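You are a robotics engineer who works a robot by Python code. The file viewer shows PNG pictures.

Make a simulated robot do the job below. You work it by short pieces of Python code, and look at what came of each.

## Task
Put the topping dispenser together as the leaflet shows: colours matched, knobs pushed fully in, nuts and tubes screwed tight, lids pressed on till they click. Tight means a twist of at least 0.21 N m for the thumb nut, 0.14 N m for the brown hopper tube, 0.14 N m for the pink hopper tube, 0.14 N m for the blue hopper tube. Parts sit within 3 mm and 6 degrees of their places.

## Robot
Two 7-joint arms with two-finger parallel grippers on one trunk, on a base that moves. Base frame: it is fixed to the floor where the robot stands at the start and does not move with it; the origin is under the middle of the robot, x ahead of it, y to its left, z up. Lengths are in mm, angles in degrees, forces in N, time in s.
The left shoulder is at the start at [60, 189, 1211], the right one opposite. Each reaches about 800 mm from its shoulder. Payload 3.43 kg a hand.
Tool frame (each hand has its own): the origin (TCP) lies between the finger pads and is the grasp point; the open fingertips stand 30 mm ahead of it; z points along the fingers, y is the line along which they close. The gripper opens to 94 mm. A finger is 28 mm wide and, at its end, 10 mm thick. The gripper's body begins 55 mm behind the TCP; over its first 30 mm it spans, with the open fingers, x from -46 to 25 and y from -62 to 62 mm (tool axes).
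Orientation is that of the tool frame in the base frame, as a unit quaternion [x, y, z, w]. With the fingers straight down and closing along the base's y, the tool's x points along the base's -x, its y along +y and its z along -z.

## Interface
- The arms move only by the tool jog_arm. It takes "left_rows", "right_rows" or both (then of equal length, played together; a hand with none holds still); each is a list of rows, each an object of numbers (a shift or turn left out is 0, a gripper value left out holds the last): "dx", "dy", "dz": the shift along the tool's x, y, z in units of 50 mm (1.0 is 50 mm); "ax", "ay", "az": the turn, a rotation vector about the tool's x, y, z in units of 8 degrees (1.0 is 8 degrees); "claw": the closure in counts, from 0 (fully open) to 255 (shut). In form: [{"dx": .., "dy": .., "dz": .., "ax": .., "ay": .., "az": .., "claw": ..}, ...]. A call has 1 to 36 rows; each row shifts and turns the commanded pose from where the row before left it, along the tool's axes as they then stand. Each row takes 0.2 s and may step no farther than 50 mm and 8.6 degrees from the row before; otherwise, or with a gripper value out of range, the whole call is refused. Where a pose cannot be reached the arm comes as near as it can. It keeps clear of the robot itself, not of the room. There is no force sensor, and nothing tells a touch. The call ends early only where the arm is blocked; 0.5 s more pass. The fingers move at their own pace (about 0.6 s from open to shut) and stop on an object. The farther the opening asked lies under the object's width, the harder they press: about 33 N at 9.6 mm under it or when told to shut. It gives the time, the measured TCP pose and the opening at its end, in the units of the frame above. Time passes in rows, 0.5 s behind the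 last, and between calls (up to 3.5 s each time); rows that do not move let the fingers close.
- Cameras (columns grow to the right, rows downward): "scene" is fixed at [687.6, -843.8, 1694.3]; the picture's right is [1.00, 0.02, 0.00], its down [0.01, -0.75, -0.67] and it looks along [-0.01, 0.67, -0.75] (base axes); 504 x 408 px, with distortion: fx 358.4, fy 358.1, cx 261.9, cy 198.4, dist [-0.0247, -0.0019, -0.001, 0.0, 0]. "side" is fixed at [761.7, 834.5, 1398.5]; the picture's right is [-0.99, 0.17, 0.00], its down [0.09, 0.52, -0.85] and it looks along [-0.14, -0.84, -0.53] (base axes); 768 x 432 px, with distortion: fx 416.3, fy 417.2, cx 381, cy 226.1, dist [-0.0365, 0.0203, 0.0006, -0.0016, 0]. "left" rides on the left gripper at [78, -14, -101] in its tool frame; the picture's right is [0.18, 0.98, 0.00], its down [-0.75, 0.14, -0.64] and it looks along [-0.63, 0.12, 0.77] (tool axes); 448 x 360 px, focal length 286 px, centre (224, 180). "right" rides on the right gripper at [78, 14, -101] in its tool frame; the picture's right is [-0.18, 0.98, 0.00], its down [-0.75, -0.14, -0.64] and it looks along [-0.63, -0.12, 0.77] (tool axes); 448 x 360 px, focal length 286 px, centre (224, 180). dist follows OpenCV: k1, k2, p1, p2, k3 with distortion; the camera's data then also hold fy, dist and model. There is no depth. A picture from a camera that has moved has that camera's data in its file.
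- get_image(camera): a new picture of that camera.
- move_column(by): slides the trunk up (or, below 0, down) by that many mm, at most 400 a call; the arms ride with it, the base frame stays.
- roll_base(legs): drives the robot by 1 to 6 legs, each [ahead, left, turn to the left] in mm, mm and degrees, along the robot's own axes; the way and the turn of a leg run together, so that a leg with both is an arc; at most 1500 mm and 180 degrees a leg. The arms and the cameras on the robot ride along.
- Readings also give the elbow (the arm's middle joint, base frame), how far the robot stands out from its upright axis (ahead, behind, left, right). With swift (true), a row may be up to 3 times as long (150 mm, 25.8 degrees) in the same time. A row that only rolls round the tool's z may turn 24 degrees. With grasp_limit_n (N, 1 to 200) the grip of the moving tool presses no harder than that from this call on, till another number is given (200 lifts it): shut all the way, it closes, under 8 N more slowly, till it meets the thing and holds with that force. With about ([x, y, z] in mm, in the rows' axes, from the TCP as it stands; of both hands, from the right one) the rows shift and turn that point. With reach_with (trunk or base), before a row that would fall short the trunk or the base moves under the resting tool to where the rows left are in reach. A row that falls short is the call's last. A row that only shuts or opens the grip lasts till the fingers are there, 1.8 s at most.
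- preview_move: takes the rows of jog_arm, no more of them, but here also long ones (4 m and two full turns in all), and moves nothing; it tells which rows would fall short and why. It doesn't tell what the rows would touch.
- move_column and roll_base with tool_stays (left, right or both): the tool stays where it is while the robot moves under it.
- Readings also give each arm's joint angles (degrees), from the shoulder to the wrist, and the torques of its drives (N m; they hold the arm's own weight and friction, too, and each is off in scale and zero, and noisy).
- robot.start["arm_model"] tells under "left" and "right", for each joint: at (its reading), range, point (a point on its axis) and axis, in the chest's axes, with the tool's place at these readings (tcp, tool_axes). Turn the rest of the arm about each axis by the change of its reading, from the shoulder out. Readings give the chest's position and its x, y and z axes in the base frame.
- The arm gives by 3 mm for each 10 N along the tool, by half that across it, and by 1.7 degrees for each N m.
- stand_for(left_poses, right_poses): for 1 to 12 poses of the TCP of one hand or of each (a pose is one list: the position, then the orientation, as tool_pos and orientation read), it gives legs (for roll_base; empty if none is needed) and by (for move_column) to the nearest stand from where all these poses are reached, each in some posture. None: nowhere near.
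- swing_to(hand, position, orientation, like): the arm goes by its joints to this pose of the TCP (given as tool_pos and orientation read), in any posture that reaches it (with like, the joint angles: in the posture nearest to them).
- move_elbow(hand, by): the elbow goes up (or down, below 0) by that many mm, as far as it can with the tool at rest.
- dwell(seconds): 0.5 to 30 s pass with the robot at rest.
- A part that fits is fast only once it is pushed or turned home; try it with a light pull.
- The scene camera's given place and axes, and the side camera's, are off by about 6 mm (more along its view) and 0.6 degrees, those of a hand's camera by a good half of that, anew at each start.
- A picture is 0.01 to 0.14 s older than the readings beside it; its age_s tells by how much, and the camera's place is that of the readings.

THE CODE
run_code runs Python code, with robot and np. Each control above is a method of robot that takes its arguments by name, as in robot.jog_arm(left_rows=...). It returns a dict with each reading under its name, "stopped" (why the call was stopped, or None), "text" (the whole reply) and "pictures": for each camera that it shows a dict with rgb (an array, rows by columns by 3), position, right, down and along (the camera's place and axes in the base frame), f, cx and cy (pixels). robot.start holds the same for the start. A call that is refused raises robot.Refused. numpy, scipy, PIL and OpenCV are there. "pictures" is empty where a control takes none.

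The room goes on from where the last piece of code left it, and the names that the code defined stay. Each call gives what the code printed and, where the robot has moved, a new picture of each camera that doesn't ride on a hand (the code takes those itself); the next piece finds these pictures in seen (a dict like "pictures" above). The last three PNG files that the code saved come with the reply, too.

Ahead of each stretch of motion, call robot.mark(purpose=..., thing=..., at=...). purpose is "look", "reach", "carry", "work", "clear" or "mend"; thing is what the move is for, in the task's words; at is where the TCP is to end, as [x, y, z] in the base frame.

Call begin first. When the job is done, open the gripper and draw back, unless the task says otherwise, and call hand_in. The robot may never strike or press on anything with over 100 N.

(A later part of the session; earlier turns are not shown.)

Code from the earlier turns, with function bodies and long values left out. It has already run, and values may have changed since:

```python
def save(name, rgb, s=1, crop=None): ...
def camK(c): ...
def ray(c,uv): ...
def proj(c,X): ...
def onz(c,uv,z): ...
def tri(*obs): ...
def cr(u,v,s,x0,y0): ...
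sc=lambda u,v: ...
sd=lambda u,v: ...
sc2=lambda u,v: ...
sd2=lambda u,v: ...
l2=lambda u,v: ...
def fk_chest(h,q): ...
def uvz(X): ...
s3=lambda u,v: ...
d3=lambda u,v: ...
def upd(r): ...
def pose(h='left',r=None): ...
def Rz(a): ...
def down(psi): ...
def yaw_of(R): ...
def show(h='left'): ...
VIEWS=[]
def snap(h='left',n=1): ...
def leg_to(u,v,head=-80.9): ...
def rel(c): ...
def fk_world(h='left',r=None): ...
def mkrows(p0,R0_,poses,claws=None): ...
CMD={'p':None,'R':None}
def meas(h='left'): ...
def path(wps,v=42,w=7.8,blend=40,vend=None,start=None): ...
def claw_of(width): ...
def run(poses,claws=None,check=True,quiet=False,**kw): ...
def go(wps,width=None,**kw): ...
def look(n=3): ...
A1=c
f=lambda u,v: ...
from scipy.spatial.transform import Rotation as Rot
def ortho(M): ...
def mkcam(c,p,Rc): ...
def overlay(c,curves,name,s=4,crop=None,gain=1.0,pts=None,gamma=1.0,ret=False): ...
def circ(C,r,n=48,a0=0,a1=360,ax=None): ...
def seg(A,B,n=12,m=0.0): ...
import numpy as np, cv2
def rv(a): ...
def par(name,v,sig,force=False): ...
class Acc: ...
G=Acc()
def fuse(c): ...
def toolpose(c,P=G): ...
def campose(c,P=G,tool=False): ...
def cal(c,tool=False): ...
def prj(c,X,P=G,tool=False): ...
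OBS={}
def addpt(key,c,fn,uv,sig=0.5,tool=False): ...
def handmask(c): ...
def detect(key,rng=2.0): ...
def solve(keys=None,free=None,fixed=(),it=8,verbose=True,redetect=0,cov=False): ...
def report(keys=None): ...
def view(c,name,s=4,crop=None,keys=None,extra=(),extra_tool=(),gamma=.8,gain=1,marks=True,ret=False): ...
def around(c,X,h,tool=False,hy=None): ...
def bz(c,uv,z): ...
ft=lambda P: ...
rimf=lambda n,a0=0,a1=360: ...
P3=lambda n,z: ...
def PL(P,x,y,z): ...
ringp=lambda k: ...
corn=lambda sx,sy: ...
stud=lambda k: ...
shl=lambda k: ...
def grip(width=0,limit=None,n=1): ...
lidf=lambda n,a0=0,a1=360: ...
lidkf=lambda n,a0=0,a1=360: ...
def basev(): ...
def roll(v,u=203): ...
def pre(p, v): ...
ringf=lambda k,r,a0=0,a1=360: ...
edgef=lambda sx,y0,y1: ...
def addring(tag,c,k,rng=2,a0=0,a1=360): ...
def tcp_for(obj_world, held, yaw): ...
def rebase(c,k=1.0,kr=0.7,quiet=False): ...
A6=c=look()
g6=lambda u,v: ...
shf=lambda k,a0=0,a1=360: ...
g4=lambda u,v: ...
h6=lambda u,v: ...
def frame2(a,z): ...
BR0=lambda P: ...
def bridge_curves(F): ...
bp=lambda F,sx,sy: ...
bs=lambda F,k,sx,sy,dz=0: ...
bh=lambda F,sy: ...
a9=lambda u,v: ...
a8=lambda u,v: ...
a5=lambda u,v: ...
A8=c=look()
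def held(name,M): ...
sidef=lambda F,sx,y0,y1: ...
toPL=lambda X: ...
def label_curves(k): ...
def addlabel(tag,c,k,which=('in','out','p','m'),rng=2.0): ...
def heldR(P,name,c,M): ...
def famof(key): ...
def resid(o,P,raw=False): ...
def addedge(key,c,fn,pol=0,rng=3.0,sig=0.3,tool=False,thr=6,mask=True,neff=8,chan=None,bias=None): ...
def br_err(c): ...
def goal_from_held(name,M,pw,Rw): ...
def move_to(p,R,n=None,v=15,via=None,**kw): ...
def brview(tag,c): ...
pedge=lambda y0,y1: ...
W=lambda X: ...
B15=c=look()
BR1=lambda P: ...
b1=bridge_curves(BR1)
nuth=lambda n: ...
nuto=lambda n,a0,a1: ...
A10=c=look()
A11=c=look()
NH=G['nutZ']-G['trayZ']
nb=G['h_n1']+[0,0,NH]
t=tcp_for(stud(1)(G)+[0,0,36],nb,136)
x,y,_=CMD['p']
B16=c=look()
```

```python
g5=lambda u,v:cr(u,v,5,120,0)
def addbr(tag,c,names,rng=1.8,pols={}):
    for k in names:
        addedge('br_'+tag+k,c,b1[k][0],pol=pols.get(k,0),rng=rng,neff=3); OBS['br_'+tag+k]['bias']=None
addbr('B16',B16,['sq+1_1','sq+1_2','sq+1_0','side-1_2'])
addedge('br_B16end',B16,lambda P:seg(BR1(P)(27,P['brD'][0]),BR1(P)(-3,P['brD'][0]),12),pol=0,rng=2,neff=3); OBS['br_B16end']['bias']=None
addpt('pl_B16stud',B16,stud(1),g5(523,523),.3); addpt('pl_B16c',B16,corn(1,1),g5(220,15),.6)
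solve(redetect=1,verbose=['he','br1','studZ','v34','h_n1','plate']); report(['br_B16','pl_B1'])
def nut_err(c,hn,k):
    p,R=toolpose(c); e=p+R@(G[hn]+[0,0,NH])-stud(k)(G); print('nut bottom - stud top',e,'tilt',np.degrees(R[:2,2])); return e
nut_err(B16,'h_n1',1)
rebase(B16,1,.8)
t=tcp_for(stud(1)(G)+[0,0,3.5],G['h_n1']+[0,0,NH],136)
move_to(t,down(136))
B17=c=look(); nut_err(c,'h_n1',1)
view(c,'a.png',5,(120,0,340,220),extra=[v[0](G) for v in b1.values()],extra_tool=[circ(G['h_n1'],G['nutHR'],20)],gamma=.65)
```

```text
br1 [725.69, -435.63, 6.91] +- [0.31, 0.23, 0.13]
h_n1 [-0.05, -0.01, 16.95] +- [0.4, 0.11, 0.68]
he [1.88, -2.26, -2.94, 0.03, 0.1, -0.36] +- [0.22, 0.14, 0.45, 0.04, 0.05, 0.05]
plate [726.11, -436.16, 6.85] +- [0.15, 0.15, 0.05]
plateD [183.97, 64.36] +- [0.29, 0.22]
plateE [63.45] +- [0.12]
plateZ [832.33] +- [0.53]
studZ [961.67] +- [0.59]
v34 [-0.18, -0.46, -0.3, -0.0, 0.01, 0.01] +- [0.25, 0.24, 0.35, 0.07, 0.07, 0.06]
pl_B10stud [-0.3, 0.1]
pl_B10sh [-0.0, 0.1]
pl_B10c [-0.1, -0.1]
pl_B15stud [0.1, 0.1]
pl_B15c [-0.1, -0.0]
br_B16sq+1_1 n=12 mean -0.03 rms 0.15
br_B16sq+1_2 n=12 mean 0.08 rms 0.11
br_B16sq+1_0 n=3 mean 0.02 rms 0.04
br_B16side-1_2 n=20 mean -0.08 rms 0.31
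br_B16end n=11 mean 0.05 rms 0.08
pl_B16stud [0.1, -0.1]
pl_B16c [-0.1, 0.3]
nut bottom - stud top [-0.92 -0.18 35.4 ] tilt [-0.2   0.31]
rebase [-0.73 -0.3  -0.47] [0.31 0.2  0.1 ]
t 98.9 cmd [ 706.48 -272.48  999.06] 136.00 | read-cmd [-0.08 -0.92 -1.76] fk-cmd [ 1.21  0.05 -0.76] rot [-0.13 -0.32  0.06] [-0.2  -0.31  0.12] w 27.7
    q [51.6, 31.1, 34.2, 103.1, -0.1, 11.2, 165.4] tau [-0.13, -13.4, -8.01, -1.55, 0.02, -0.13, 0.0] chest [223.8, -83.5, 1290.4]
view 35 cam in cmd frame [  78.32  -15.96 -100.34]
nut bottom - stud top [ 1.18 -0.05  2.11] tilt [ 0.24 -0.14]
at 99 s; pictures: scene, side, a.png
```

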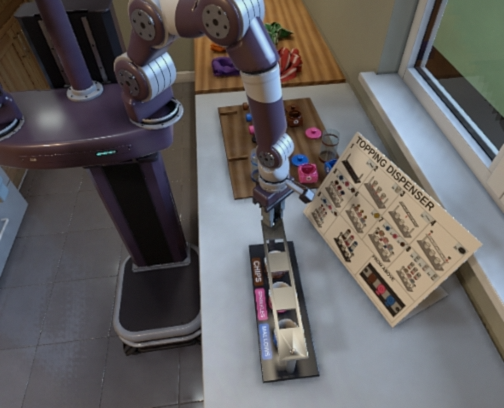

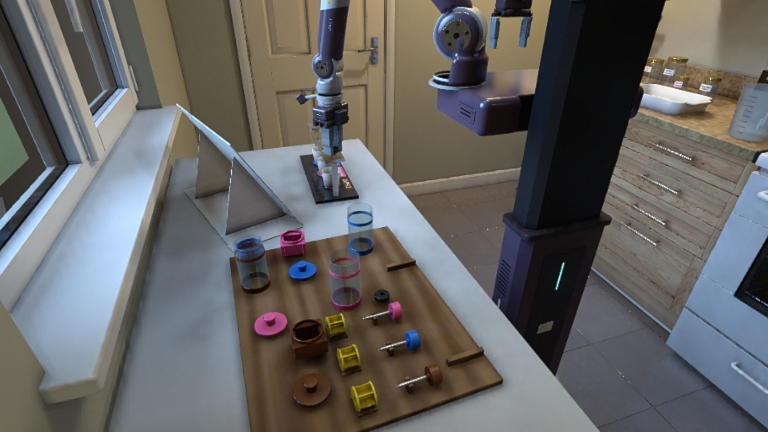

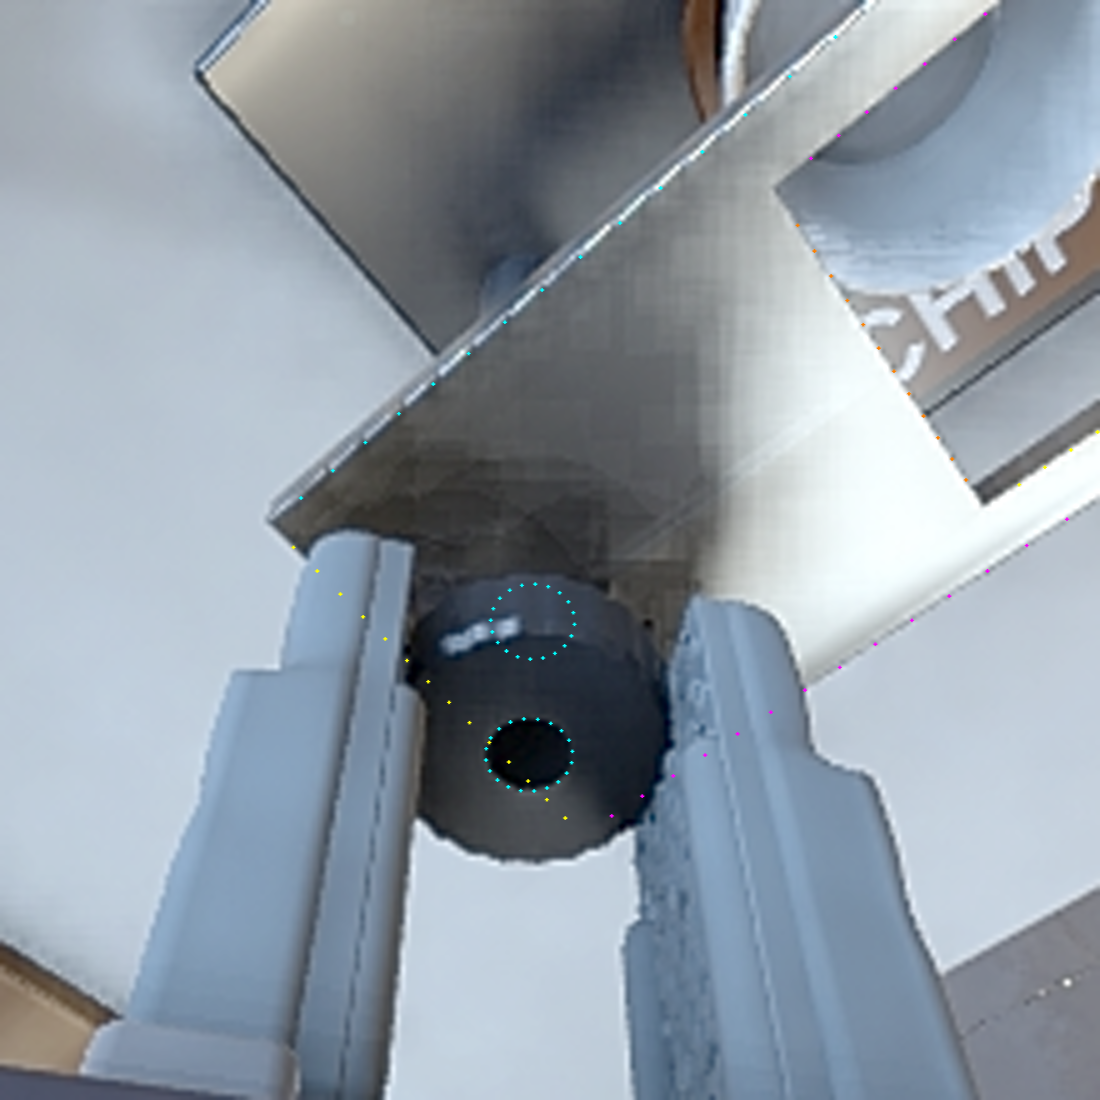

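```python
addbr('B17',B17,['sq+1_1','sq+1_2','side-1_2'])
addpt('br_B17c',B17,bp(BR1,1,1),g5(270,523),.5); addpt('pl_B17c',B17,corn(1,1),g5(195,73),.6)
solve(redetect=1,verbose=['v35','h_n1']); report(['br_B17','pl_B17'])
e=nut_err(B17,'h_n1',1)
def zinfo():
    p,R=pose(); p2,_=fk_world(); return (p[2]+p2[2])/2-CMD['p'][2]
move_to(CMD['p']+[-.7*e[0],-.7*e[1],-e[2]-6],CMD['R'],via=[CMD['p']+[-.7*e[0],-.7*e[1],-1]],v=4)
B18=c=look(); nut_err(c,'h_n1',1)
view(c,'a.png',5,(120,0,340,220),extra=[v[0](G) for v in b1.values()],extra_tool=[circ(G['h_n1'],G['nutHR'],20)],gamma=.65)
```

```text
h_n1 [-0.05, -0.01, 16.95] +- [0.4, 0.11, 0.68]
v35 [0.01, -0.1, 0.21, 0.0, -0.0, 0.0] +- [0.27, 0.22, 0.36, 0.07, 0.07, 0.06]
br_B17sq+1_1 n=12 mean 0.03 rms 0.16
br_B17sq+1_2 n=12 mean 0.06 rms 0.09
br_B17side-1_2 n=17 mean -0.10 rms 0.29
br_B17c [-0.1, 0.1]
pl_B17c [-0.1, -0.1]
nut bottom - stud top [ 1.19 -0.18  2.36] tilt [ 0.24 -0.14]
t 100.0 cmd [ 705.64 -272.35  990.7 ] 136.00 | read-cmd [ 0.16 -1.45 -0.8 ] fk-cmd [ 0.63  0.08 -0.9 ] rot [-0.13 -0.32  0.06] [-0.14 -0.24  0.02] w 27.7
    q [51.5, 32.4, 34.7, 102.4, -0.2, 10.2, 165.5] tau [0.08, -13.03, -8.04, -1.79, 0.14, -0.14, -0.07] chest [223.7, -83.5, 1290.4]
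view 36 cam in cmd frame [  78.59  -16.88 -101.1 ]
nut bottom - stud top [ 0.67  0.09 -5.54] tilt [ 0.23 -0.11]
at 100 s; pictures: scene, side, a.png
```

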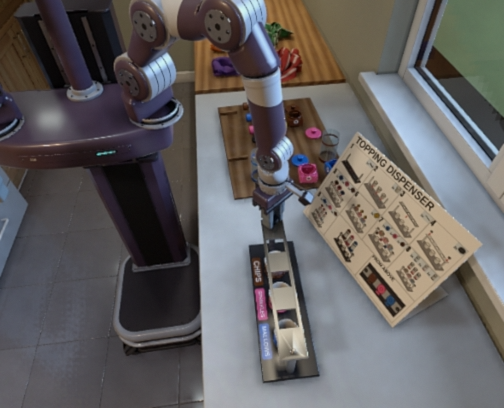

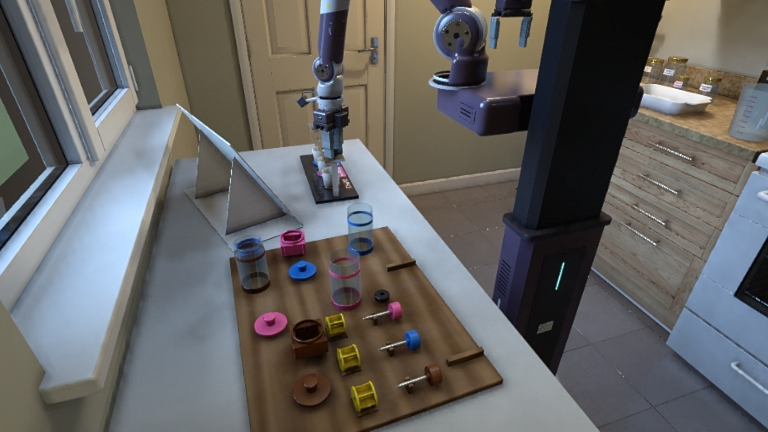

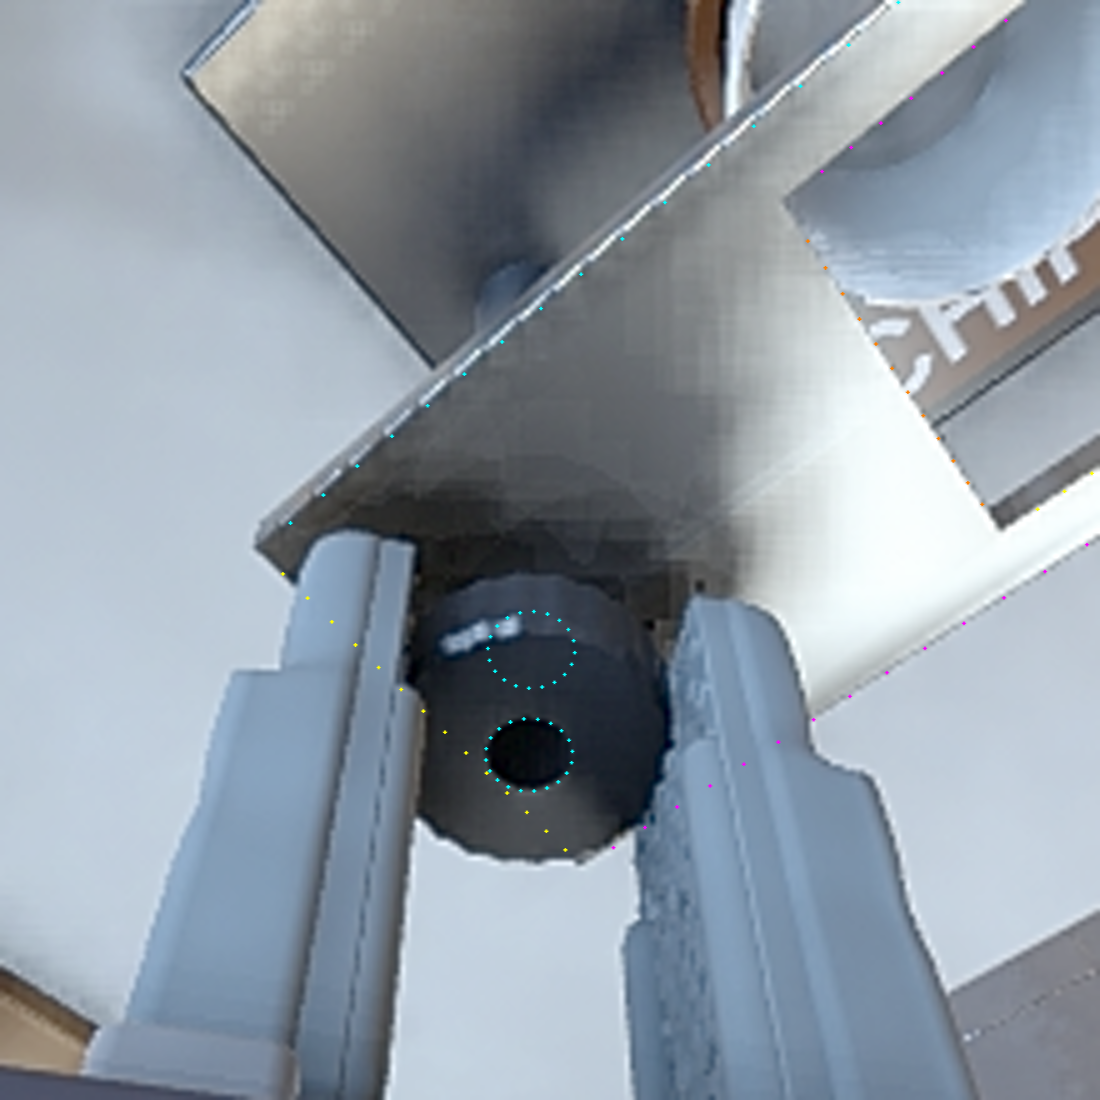

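```python
move_to(CMD['p']+[-.2,0,-6.0],CMD['R'],v=3)
B19=c=look(); nut_err(c,'h_n1',1)
view(c,'a.png',5,(120,0,340,220),extra=[v[0](G) for v in b1.values()],extra_tool=[circ(G['h_n1'],G['nutHR'],20)],gamma=.65)
```

```text
t 101.1 cmd [ 705.44 -272.35  984.7 ] 136.00 | read-cmd [ 0.26 -1.15  3.7 ] fk-cmd [-1.09  1.05  5.15] rot [-0.17 -0.43  0.06] [-0.24 -0.38  0.12] w 27.4
    q [51.6, 32.7, 34.8, 102.1, -0.1, 10.0, 165.4] tau [0.58, -8.49, -4.91, -0.58, -0.11, -0.23, 0.02] chest [220.5, -82.4, 1291.5]
view 37 cam in cmd frame [  78.65  -16.24 -105.8 ]
nut bottom - stud top [ 0.17  0.1  -6.73] tilt [ 0.37 -0.19]
at 101 s; pictures: scene, side, a.png
```

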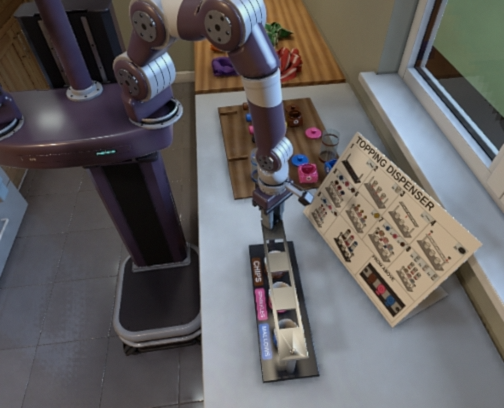

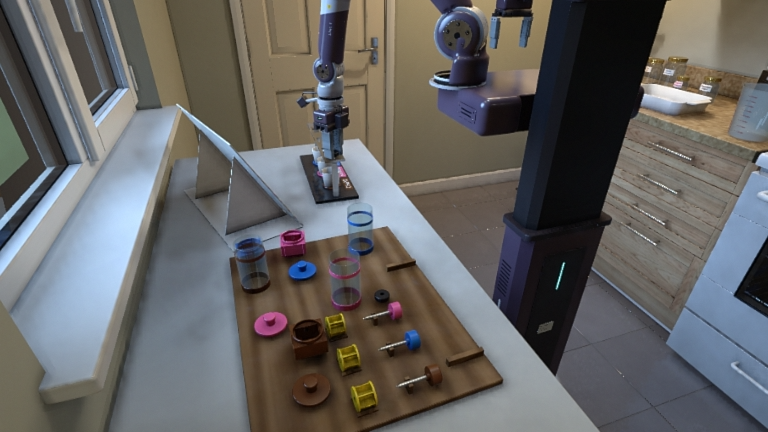

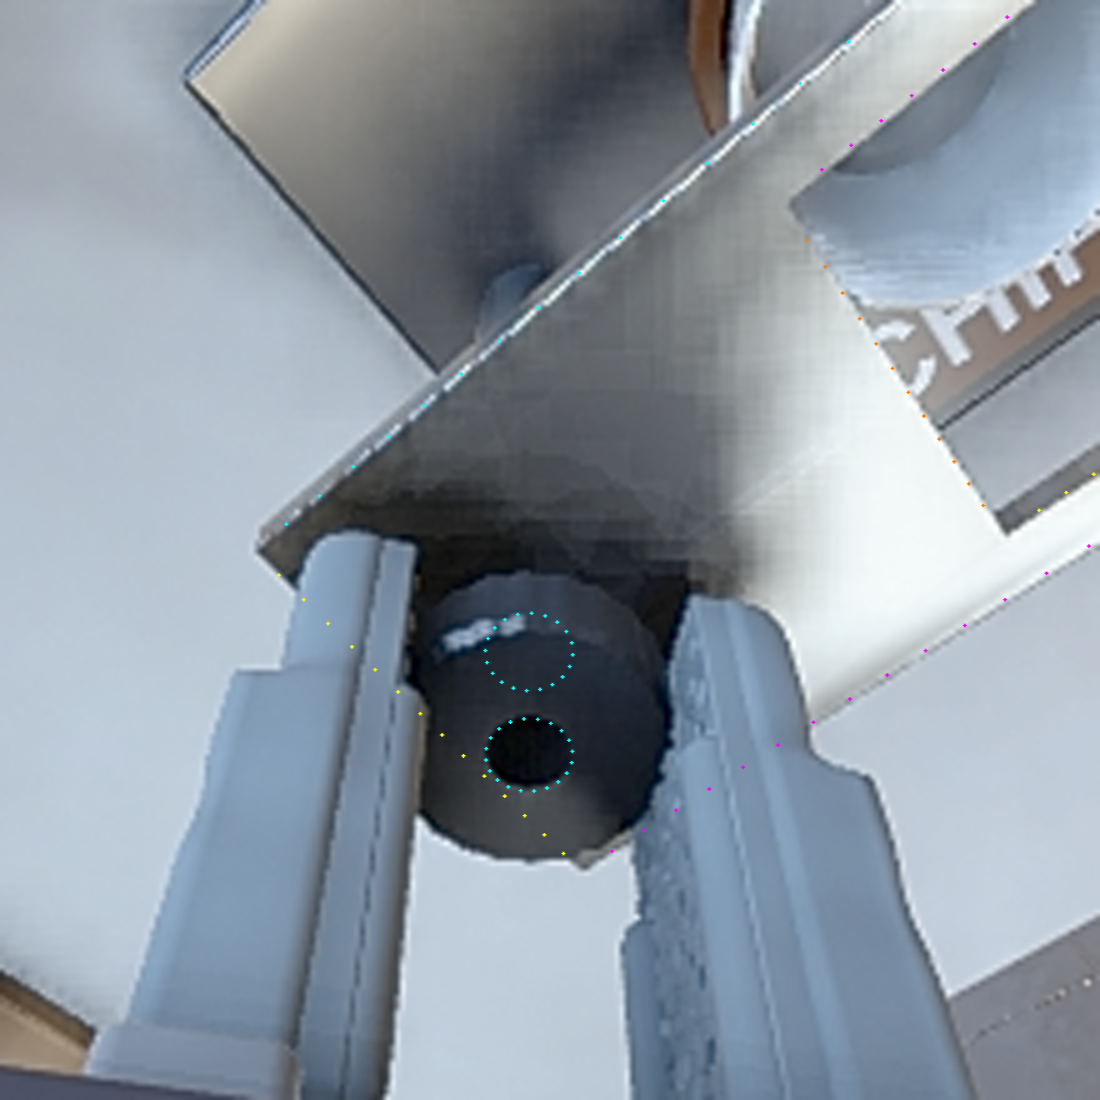

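```python
def spin(deg,step=20,dz=0,quiet=False,claw=None,**kw):
    """turn about the tool axis; deg>0 is clockwise from above"""
    if dz: step=min(step,8)
    n=int(np.ceil(abs(deg)/step-1e-9)); rows=[dict(az=deg/n/8) for i in range(n)]
    if dz:
        for r_ in rows: r_['dz']=dz/n/50
    if claw is not None: rows[0]['claw']=int(claw)
    r=upd(robot.jog_arm(left_rows=rows,**kw))
    CMD['R']=CMD['R']@rv([0,0,deg]); CMD['yaw']-=deg; CMD['p']=CMD['p']+CMD['R'][:,2]*dz
    p,R=pose(); p2,R2=fk_world()
    lag=(Rot.from_matrix(R@CMD['R'].T).as_rotvec(degrees=True)[2]+Rot.from_matrix(R2@CMD['R'].T).as_rotvec(degrees=True)[2])/2
    if not quiet: print('t',r['time'],'yaw %.1f'%CMD['yaw'],'lag %.2f'%lag,'z %.1f'%((p[2]+p2[2])/2),'d',(p+p2)/2-CMD['p'],'j7',r['left_joint angles'][6],'tau',r['left_joint torques'],'w',r['left_gripper_width'])
    if r.get('stopped'): raise RuntimeError(r['text'])
    return r['left_joint torques'][6],lag
robot.mark(purpose='work',thing='thumb nut',at=[705,-272,984])
spin(16,dz=-1.5)
spin(104,step=21)
c=look(); nut_err(c,'h_n1',1)
view(c,'a.png',2.5,extra=[v[0](G) for v in b1.values()],extra_tool=[circ(G['h_n1'],G['nutHR'],20)],gamma=.65)
```

```text
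t 101.9 yaw 120.0 lag 0.23 z 988.6 d [-0.7   0.16  2.37] j7 148.1 tau [0.36, -10.03, -6.07, -1.25, 0.08, 0.03, -0.04] w 26.7
t 103.3 yaw 16.0 lag -0.11 z 988.1 d [ 0.85 -0.65  1.9 ] j7 44.2 tau [-0.81, -11.72, -6.96, -1.43, 0.09, -0.27, -0.07] w 26.7
view 38 cam in cmd frame [  76.04  -12.89 -103.4 ]
nut bottom - stud top [ 0.55 -0.19 -7.27] tilt [ 0.24 -0.34]
at 103 s; pictures: scene, side, a.png
```

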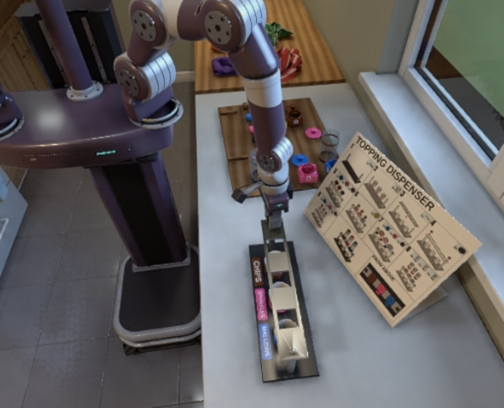

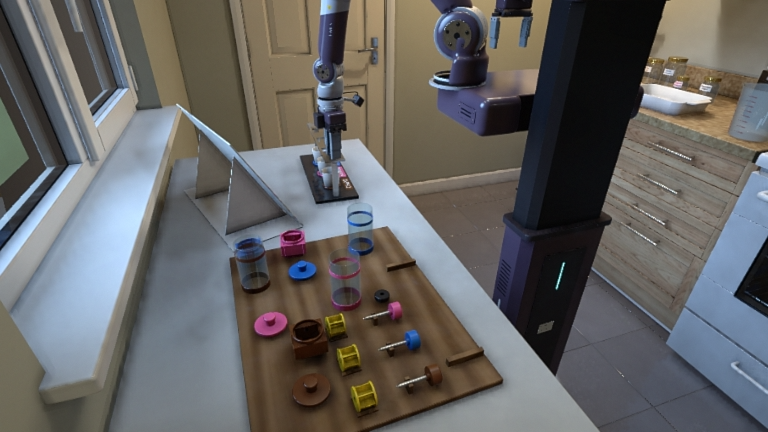

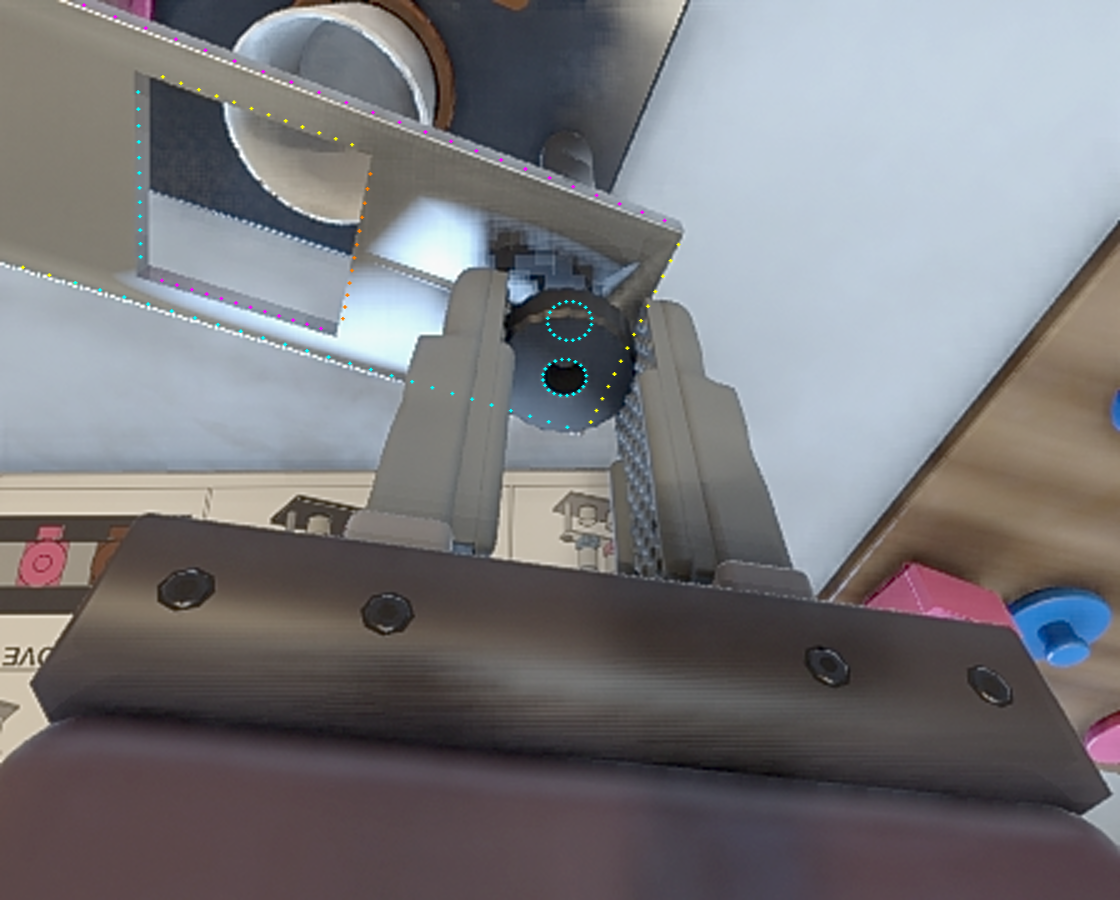

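```python
def turn_until(maxdeg,chunk=42,thr=0.14,t0=-0.04):
    done=0
    while done<maxdeg-1e-6:
        d=min(chunk,maxdeg-done); tau,lag=spin(d,step=21); done+=d
        if abs(tau-t0)>thr: return True
    return False
tight=turn_until(210,chunk=52.5)
c=look(); nut_err(c,'h_n1',1)
view(c,'a.png',2.5,extra=[v[0](G) for v in b1.values()],extra_tool=[circ(G['h_n1'],G['nutHR'],20)],gamma=.65)
```

```text
t 104.3 yaw -36.5 lag 0.27 z 987.8 d [ 0.61 -0.17  1.6 ] j7 -8.6 tau [-0.64, -10.94, -7.39, -1.89, 0.26, -0.13, -0.1] w 26.7
t 105.4 yaw -89.0 lag 0.25 z 987.6 d [ 0.58 -0.17  1.43] j7 -60.4 tau [-0.89, -10.82, -7.57, -1.9, 0.11, -0.23, 0.0] w 27.0
t 106.3 yaw -141.5 lag 0.31 z 987.0 d [ 1.05 -0.84  0.76] j7 -111.3 tau [-1.09, -11.31, -7.4, -1.46, 0.28, -0.16, 0.01] w 27.0
t 107.2 yaw -194.0 lag 0.28 z 986.7 d [ 0.84 -0.77  0.48] j7 -164.1 tau [-0.58, -11.38, -7.54, -1.95, 0.14, -0.32, -0.09] w 27.0
view 39 cam in cmd frame [  77.71  -17.16 -101.6 ]
nut bottom - stud top [-0.09  0.69 -9.08] tilt [ 0.13 -0.06]
at 107 s; pictures: scene, side, a.png
```

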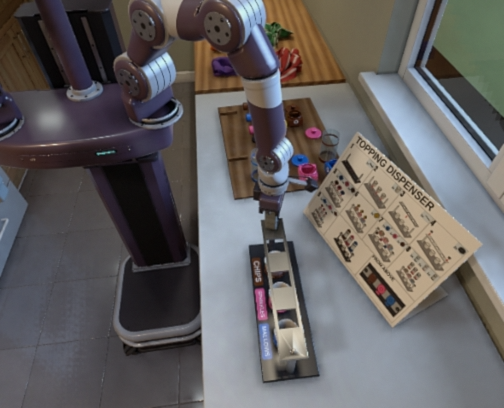

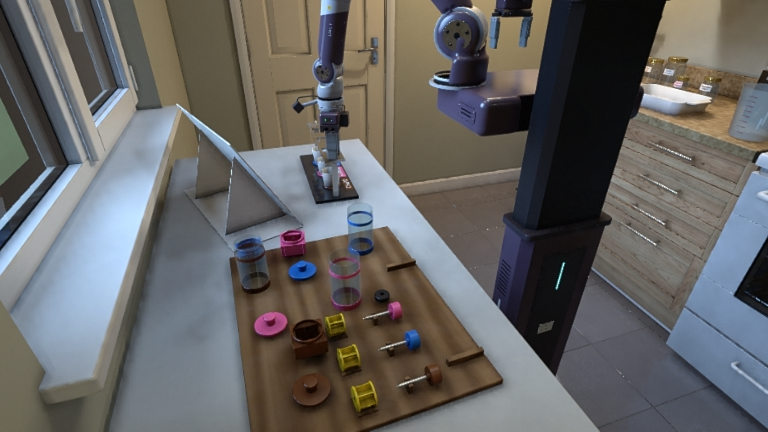

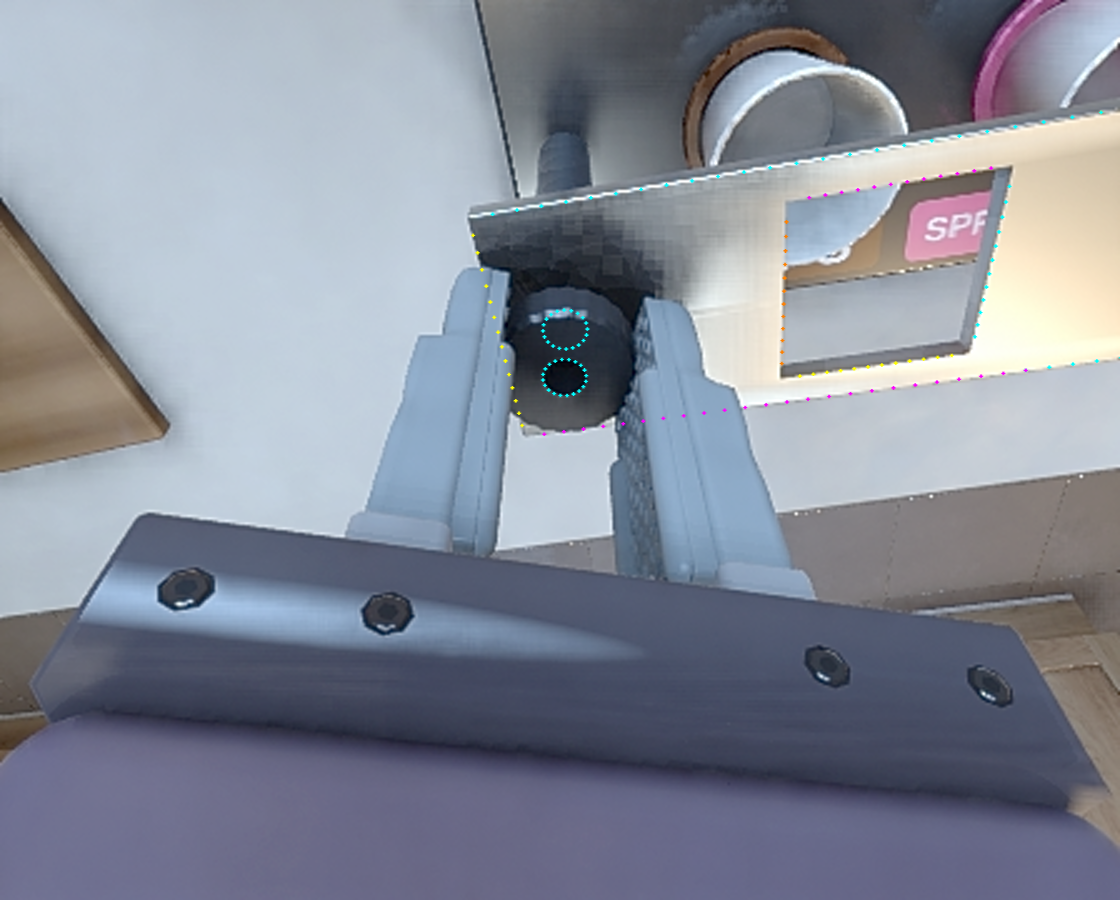

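```python
grip(44)
spin(-330,step=23.6)
grip(0)
spin(8,dz=1.2)
tight=turn_until(322,chunk=46)
print(tight)
c=look(); nut_err(c,'h_n1',1)
view(c,'a.png',2.5,extra=[v[0](G) for v in b1.values()],extra_tool=[circ(G['h_n1'],G['nutHR'],20)],gamma=.65)
```

```text
t 107.9 cmd [ 705.44 -272.35  986.2 ] -194.00 | read-cmd [ 1.06 -1.75 -1.6 ] fk-cmd [-0.08  1.02  0.44] rot [ 0.11 -0.01 -0.25] [-0.02 -0.08 -0.18] w 43.9
    q [51.6, 32.0, 37.0, 100.3, -0.3, 10.6, -164.7] tau [0.18, -12.78, -8.06, -1.85, 0.12, -0.14, -0.07] chest [222.4, -83.0, 1291.6]
t 111.3 yaw 136.0 lag 0.26 z 985.9 d [-0.07 -0.22 -0.34] j7 164.3 tau [-0.12, -12.31, -8.2, -1.86, 0.08, -0.04, -0.07] w 43.9
t 111.8 cmd [ 705.44 -272.35  986.2 ] 136.00 | read-cmd [ 0.36 -1.45 -1.6 ] fk-cmd [-0.04  1.19  0.78] rot [-0.32  0.13 -0.16] [-0.29 -0.05 -0.1 ] w 28.7
    q [51.8, 32.5, 36.0, 101.1, 1.1, 10.2, 163.8] tau [0.45, -12.81, -7.94, -1.45, 0.14, -0.05, -0.07] chest [222.3, -83.1, 1291.7]
t 112.5 yaw 128.0 lag 0.21 z 985.6 d [-0.23 -0.07  0.65] j7 157.0 tau [-0.42, -12.09, -7.62, -1.67, 0.14, -0.14, -0.12] w 28.4
t 113.6 yaw 82.0 lag -0.24 z 984.9 d [ 0.64 -0.73 -0.09] j7 109.9 tau [-0.6, -12.35, -7.78, -1.96, 0.13, -0.21, -0.07] w 28.4
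t 114.6 yaw 36.0 lag -0.04 z 985.1 d [ 0.31 -0.18  0.14] j7 65.3 tau [-0.56, -11.61, -7.98, -1.87, 0.05, -0.06, -0.11] w 28.4
t 115.6 yaw -10.0 lag -0.09 z 985.1 d [ 0.5  -0.01  0.08] j7 18.9 tau [-0.62, -12.24, -7.67, -1.86, 0.13, -0.2, -0.09] w 28.4
t 116.6 yaw -56.0 lag -0.15 z 984.7 d [ 0.    0.22 -0.28] j7 -27.4 tau [-0.71, -12.57, -8.46, -2.15, 0.13, -0.21, -0.08] w 28.4
t 117.6 yaw -102.0 lag -0.06 z 985.2 d [-0.43  0.26  0.24] j7 -74.0 tau [0.09, -12.6, -8.44, -2.03, -0.08, -0.05, -0.03] w 28.4
t 118.7 yaw -148.0 lag -0.03 z 984.7 d [-0.55 -0.24 -0.26] j7 -119.6 tau [0.23, -13.43, -8.15, -1.68, 0.1, -0.23, -0.05] w 28.4
t 119.6 yaw -194.0 lag -0.22 z 984.7 d [-0.29 -0.26 -0.28] j7 -165.6 tau [0.33, -13.05, -7.9, -1.55, -0.02, -0.07, -0.06] w 28.4
False
view 40 cam in cmd frame [  79.77  -14.69 -102.1 ]
nut bottom - stud top [ -0.2   -0.11 -10.57] tilt [ 0.05 -0.2 ]
at 120 s; pictures: scene, side, a.png
```

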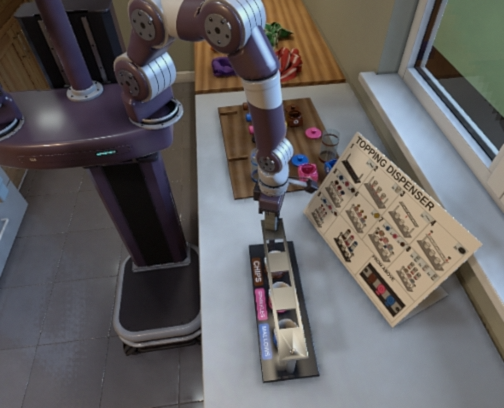

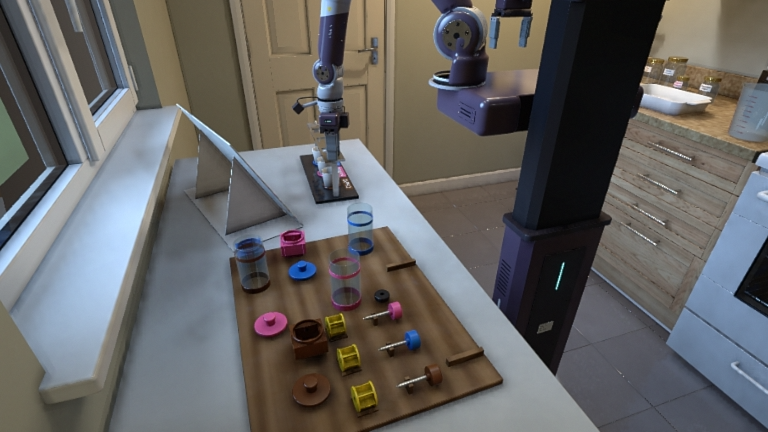

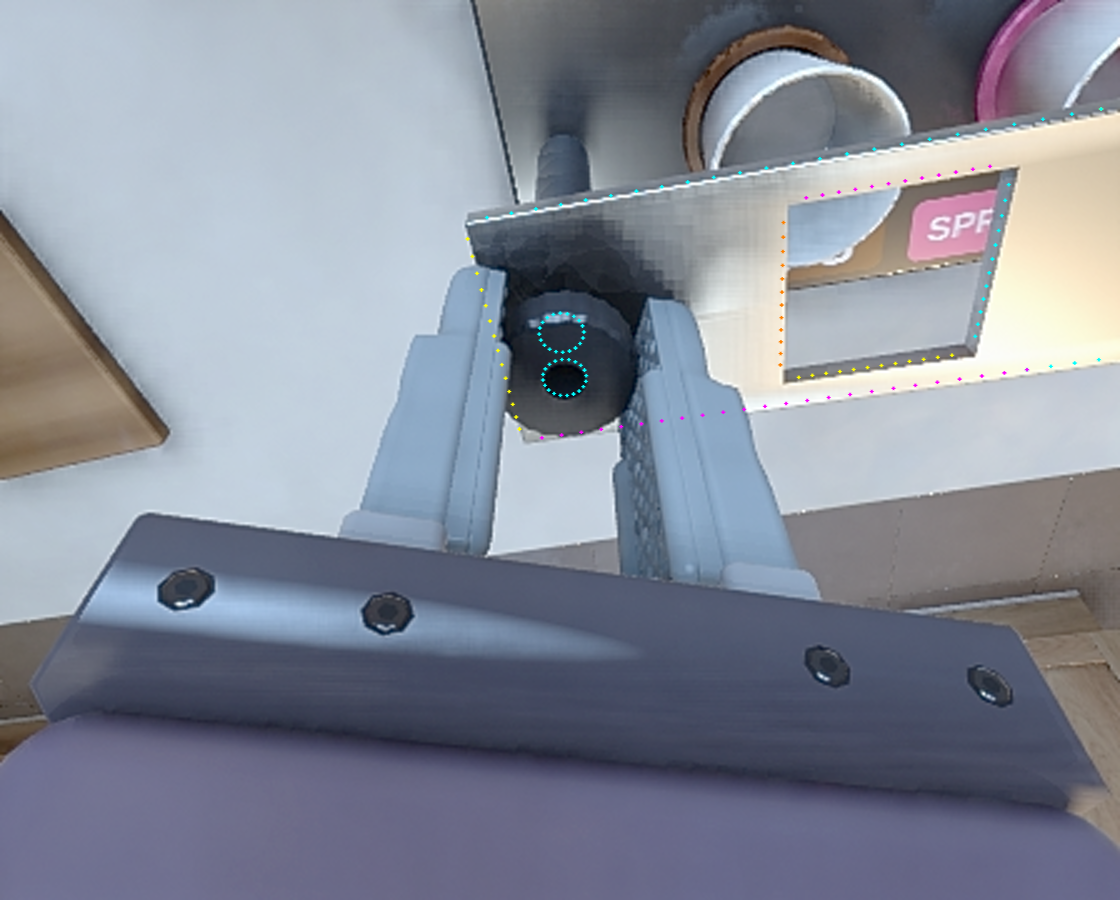

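```python
def nut_top(c,k=1,names=('sq+1_1','sq+1_2','sq+1_0','sq+1_3'),hz=17):
    tag='n%d'%c['id']
    for nm in names:
        addedge('br_'+tag+nm,c,b1[nm][0],pol=0,rng=2.5,neff=3); OBS['br_'+tag+nm]['bias']=None
    solve(['br_'+tag],free=['v%d'%c['id']],redetect=2,verbose=False)
    p,R=toolpose(c)
    par('nt'+tag,p[2]-hz,3,force=True)
    addedge('tmp'+tag,c,lambda P:circ([*stud(k)(P)[:2],P['nt'+tag]],P['nutHR'],20),pol=-1,rng=3.5,neff=6,mask=False)
    solve(['tmp'+tag],free=['nt'+tag],redetect=2,verbose=False)
    p,R=toolpose(c); print(c['id'],'tcp',p,'nut top',G['nt'+tag].round(2),'above bridge',(G['nt'+tag]-G['shZ']-G['brT']).round(2),'rms',np.sqrt((resid(OBS['tmp'+tag],G,True)**2).mean()).round(2), [np.sqrt((resid(OBS['br_'+tag+nm],G,True)**2).mean()).round(2) for nm in names])
nut_top(VIEWS[36],names=('sq+1_1','sq+1_2','side-1_2'));nut_top(VIEWS[37],names=('sq+1_1','sq+1_2','side-1_2'))
for i in(38,39,40): nut_top(VIEWS[i])
view(VIEWS[40],'a.png',6,(170,50,420,190),gamma=.6)
view(VIEWS[39],'b.png',6,(170,50,420,190),gamma=.6)
D1=snap('side',4); view(D1,'c.png',12,(300,110,370,190),marks=False)
```

```text
36 tcp [ 706.9  -272.4   990.11] nut top 972.28 above bridge 22.76 rms 0.35 [np.float64(0.29), np.float64(0.13), np.float64(0.33)]
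37 tcp [ 706.75 -272.06  988.65] nut top 970.87 above bridge 21.35 rms 0.51 [np.float64(0.18), np.float64(0.15), np.float64(0.31)]
38 tcp [ 706.22 -272.12  987.66] nut top 970.47 above bridge 20.95 rms 0.47 [np.float64(0.18), np.float64(0.09), np.float64(0.14), np.float64(0.02)]
39 tcp [ 706.46 -271.88  986.49] nut top 969.5 above bridge 19.98 rms 0.68 [np.float64(0.42), np.float64(0.14), np.float64(0.17), np.float64(0.08)]
40 tcp [ 706.75 -271.74  984.11] nut top 968.4 above bridge 18.88 rms 0.83 [np.float64(0.2), np.float64(0.13), np.float64(0.1), np.float64(0.12)]
at 120 s; pictures: a.png, b.png, c.png
```

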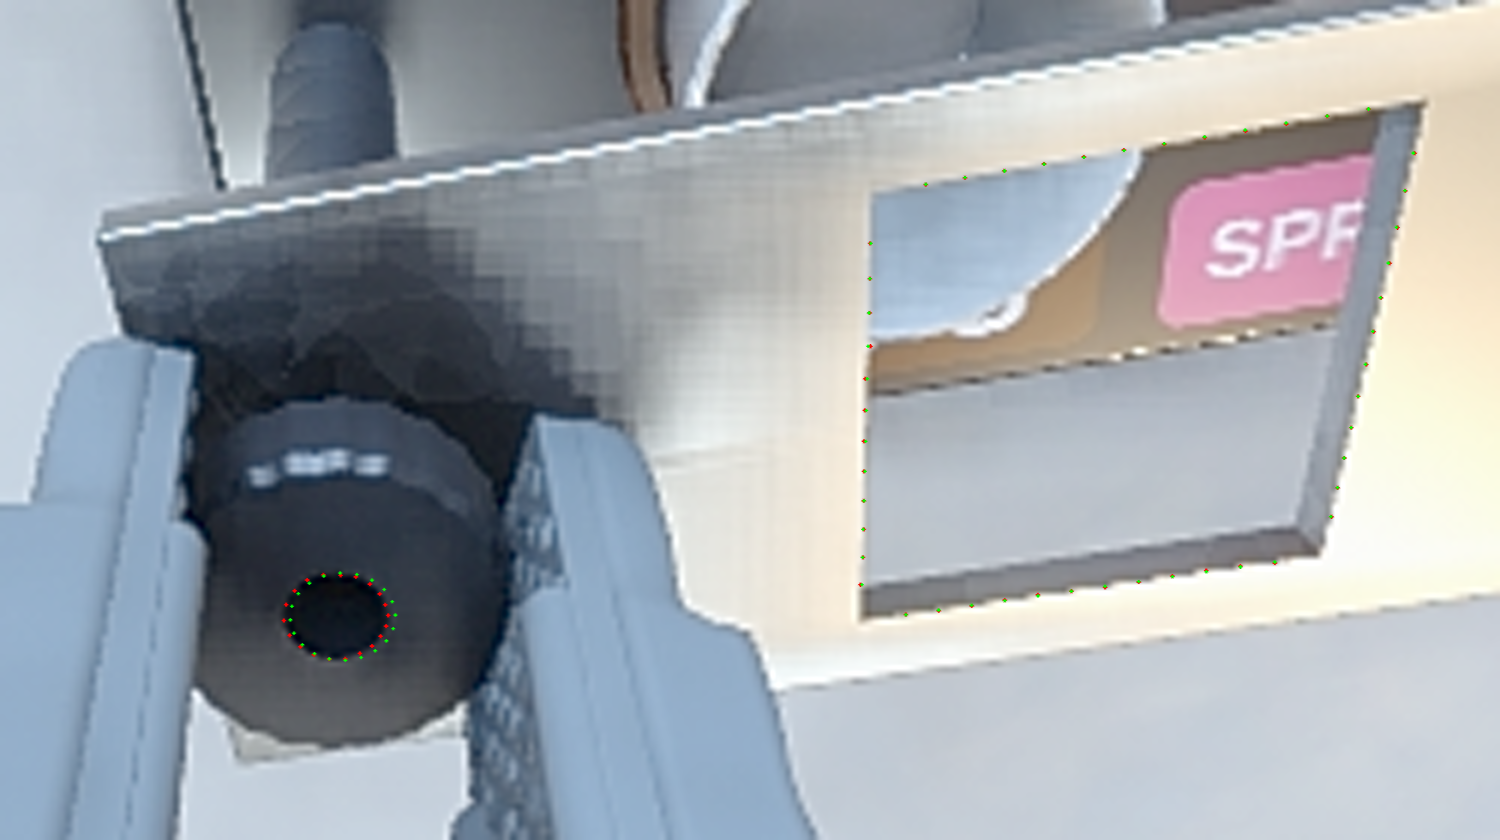

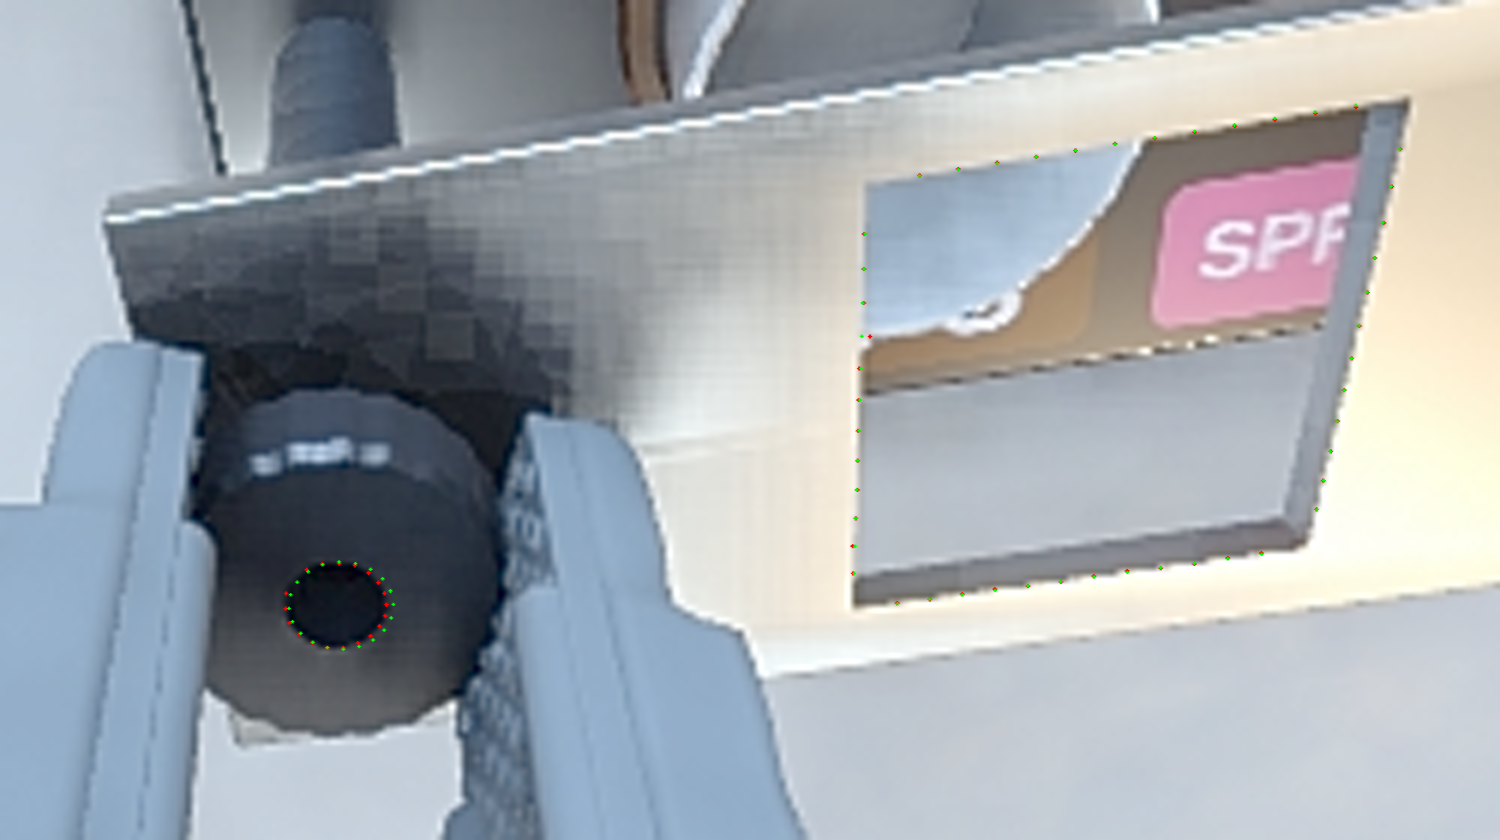

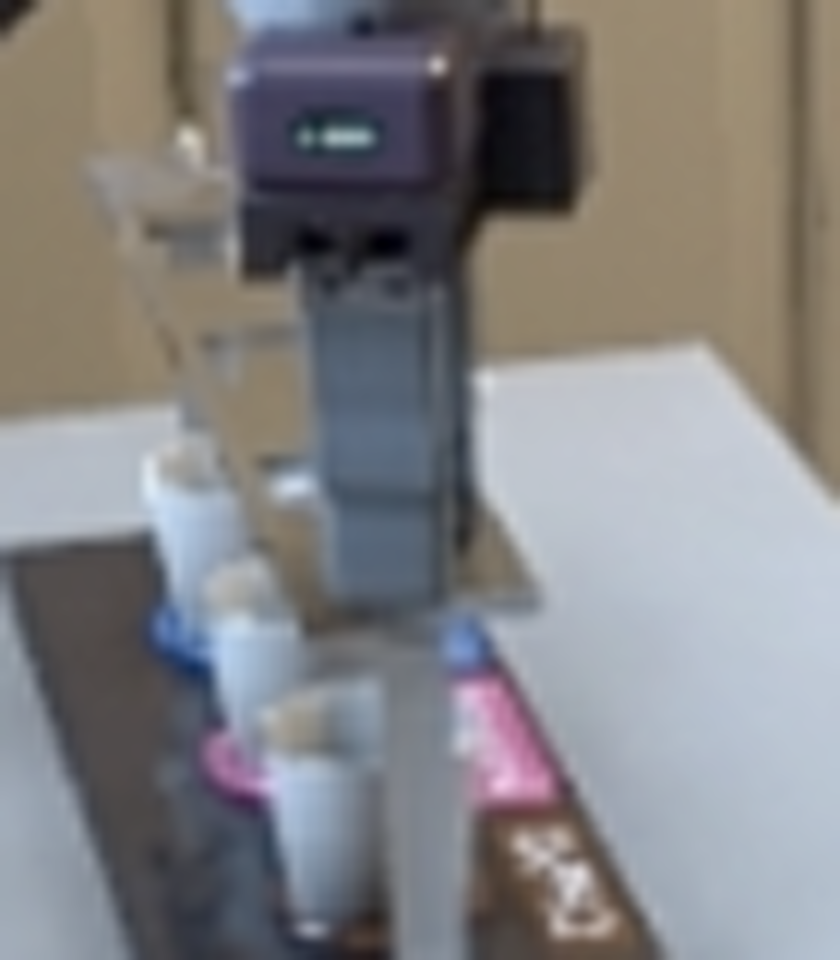

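```python
def rewind(deg=330,limit=18,w=42):
    grip(w,quiet=True) if False else run([(CMD['p'],CMD['R'])],[claw_of(w)],check=False,quiet=True)
    spin(-deg,step=23.6,quiet=True)
    run([(CMD['p'],CMD['R'])],[255],check=False,grasp_limit_n=limit)
rewind()
tight=turn_until(330,chunk=66)
print(tight)
c=look(); nut_top(c) if not tight else None
view(c,'a.png',2.5,gamma=.65)
```

```text
t 124.5 cmd [ 705.44 -272.35  985.  ] 136.00 | read-cmd [ 0.16 -0.45 -1.1 ] fk-cmd [-1.09  0.31  0.62] rot [-0.06  0.15  0.06] [-0.15 -0.14  0.12] w 29.1
    q [51.6, 33.6, 34.4, 102.2, 0.1, 9.6, 165.2] tau [-0.52, -12.62, -8.52, -2.18, 0.2, -0.13, -0.09] chest [221.8, -83.7, 1291.4]
t 125.7 yaw 70.0 lag -0.24 z 984.1 d [-0.12  0.17 -0.93] j7 98.8 tau [-0.5, -12.95, -8.78, -2.3, 0.2, -0.24, -0.09] w 29.1
t 127.0 yaw 4.0 lag -0.20 z 984.4 d [-0.3   0.01 -0.58] j7 33.1 tau [-0.66, -14.09, -9.52, -2.77, 0.04, -0.26, -0.06] w 29.1
t 128.1 yaw -62.0 lag -0.19 z 983.7 d [-0.05 -0.61 -1.3 ] j7 -34.7 tau [0.26, -14.29, -8.86, -2.03, -0.04, -0.14, -0.02] w 29.1
t 129.7 yaw -128.0 lag -0.16 z 983.4 d [-0.58 -0.08 -1.57] j7 -99.1 tau [-0.15, -13.98, -9.33, -2.41, 0.2, -0.28, -0.08] w 29.1
t 131.0 yaw -194.0 lag 0.01 z 983.3 d [-0.32  0.03 -1.67] j7 -165.9 tau [-0.22, -14.28, -9.56, -2.73, 0.19, -0.47, -0.09] w 29.1
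False
view 42 cam in cmd frame [ 78.59 -16.97 -98.6 ]
42 tcp [ 706.23 -271.68  982.78] nut top 967.2 above bridge 17.67 rms 0.71 [np.float64(0.17), np.float64(0.13), np.float64(0.15), np.float64(0.1)]
at 131 s; pictures: scene, side, a.png
```

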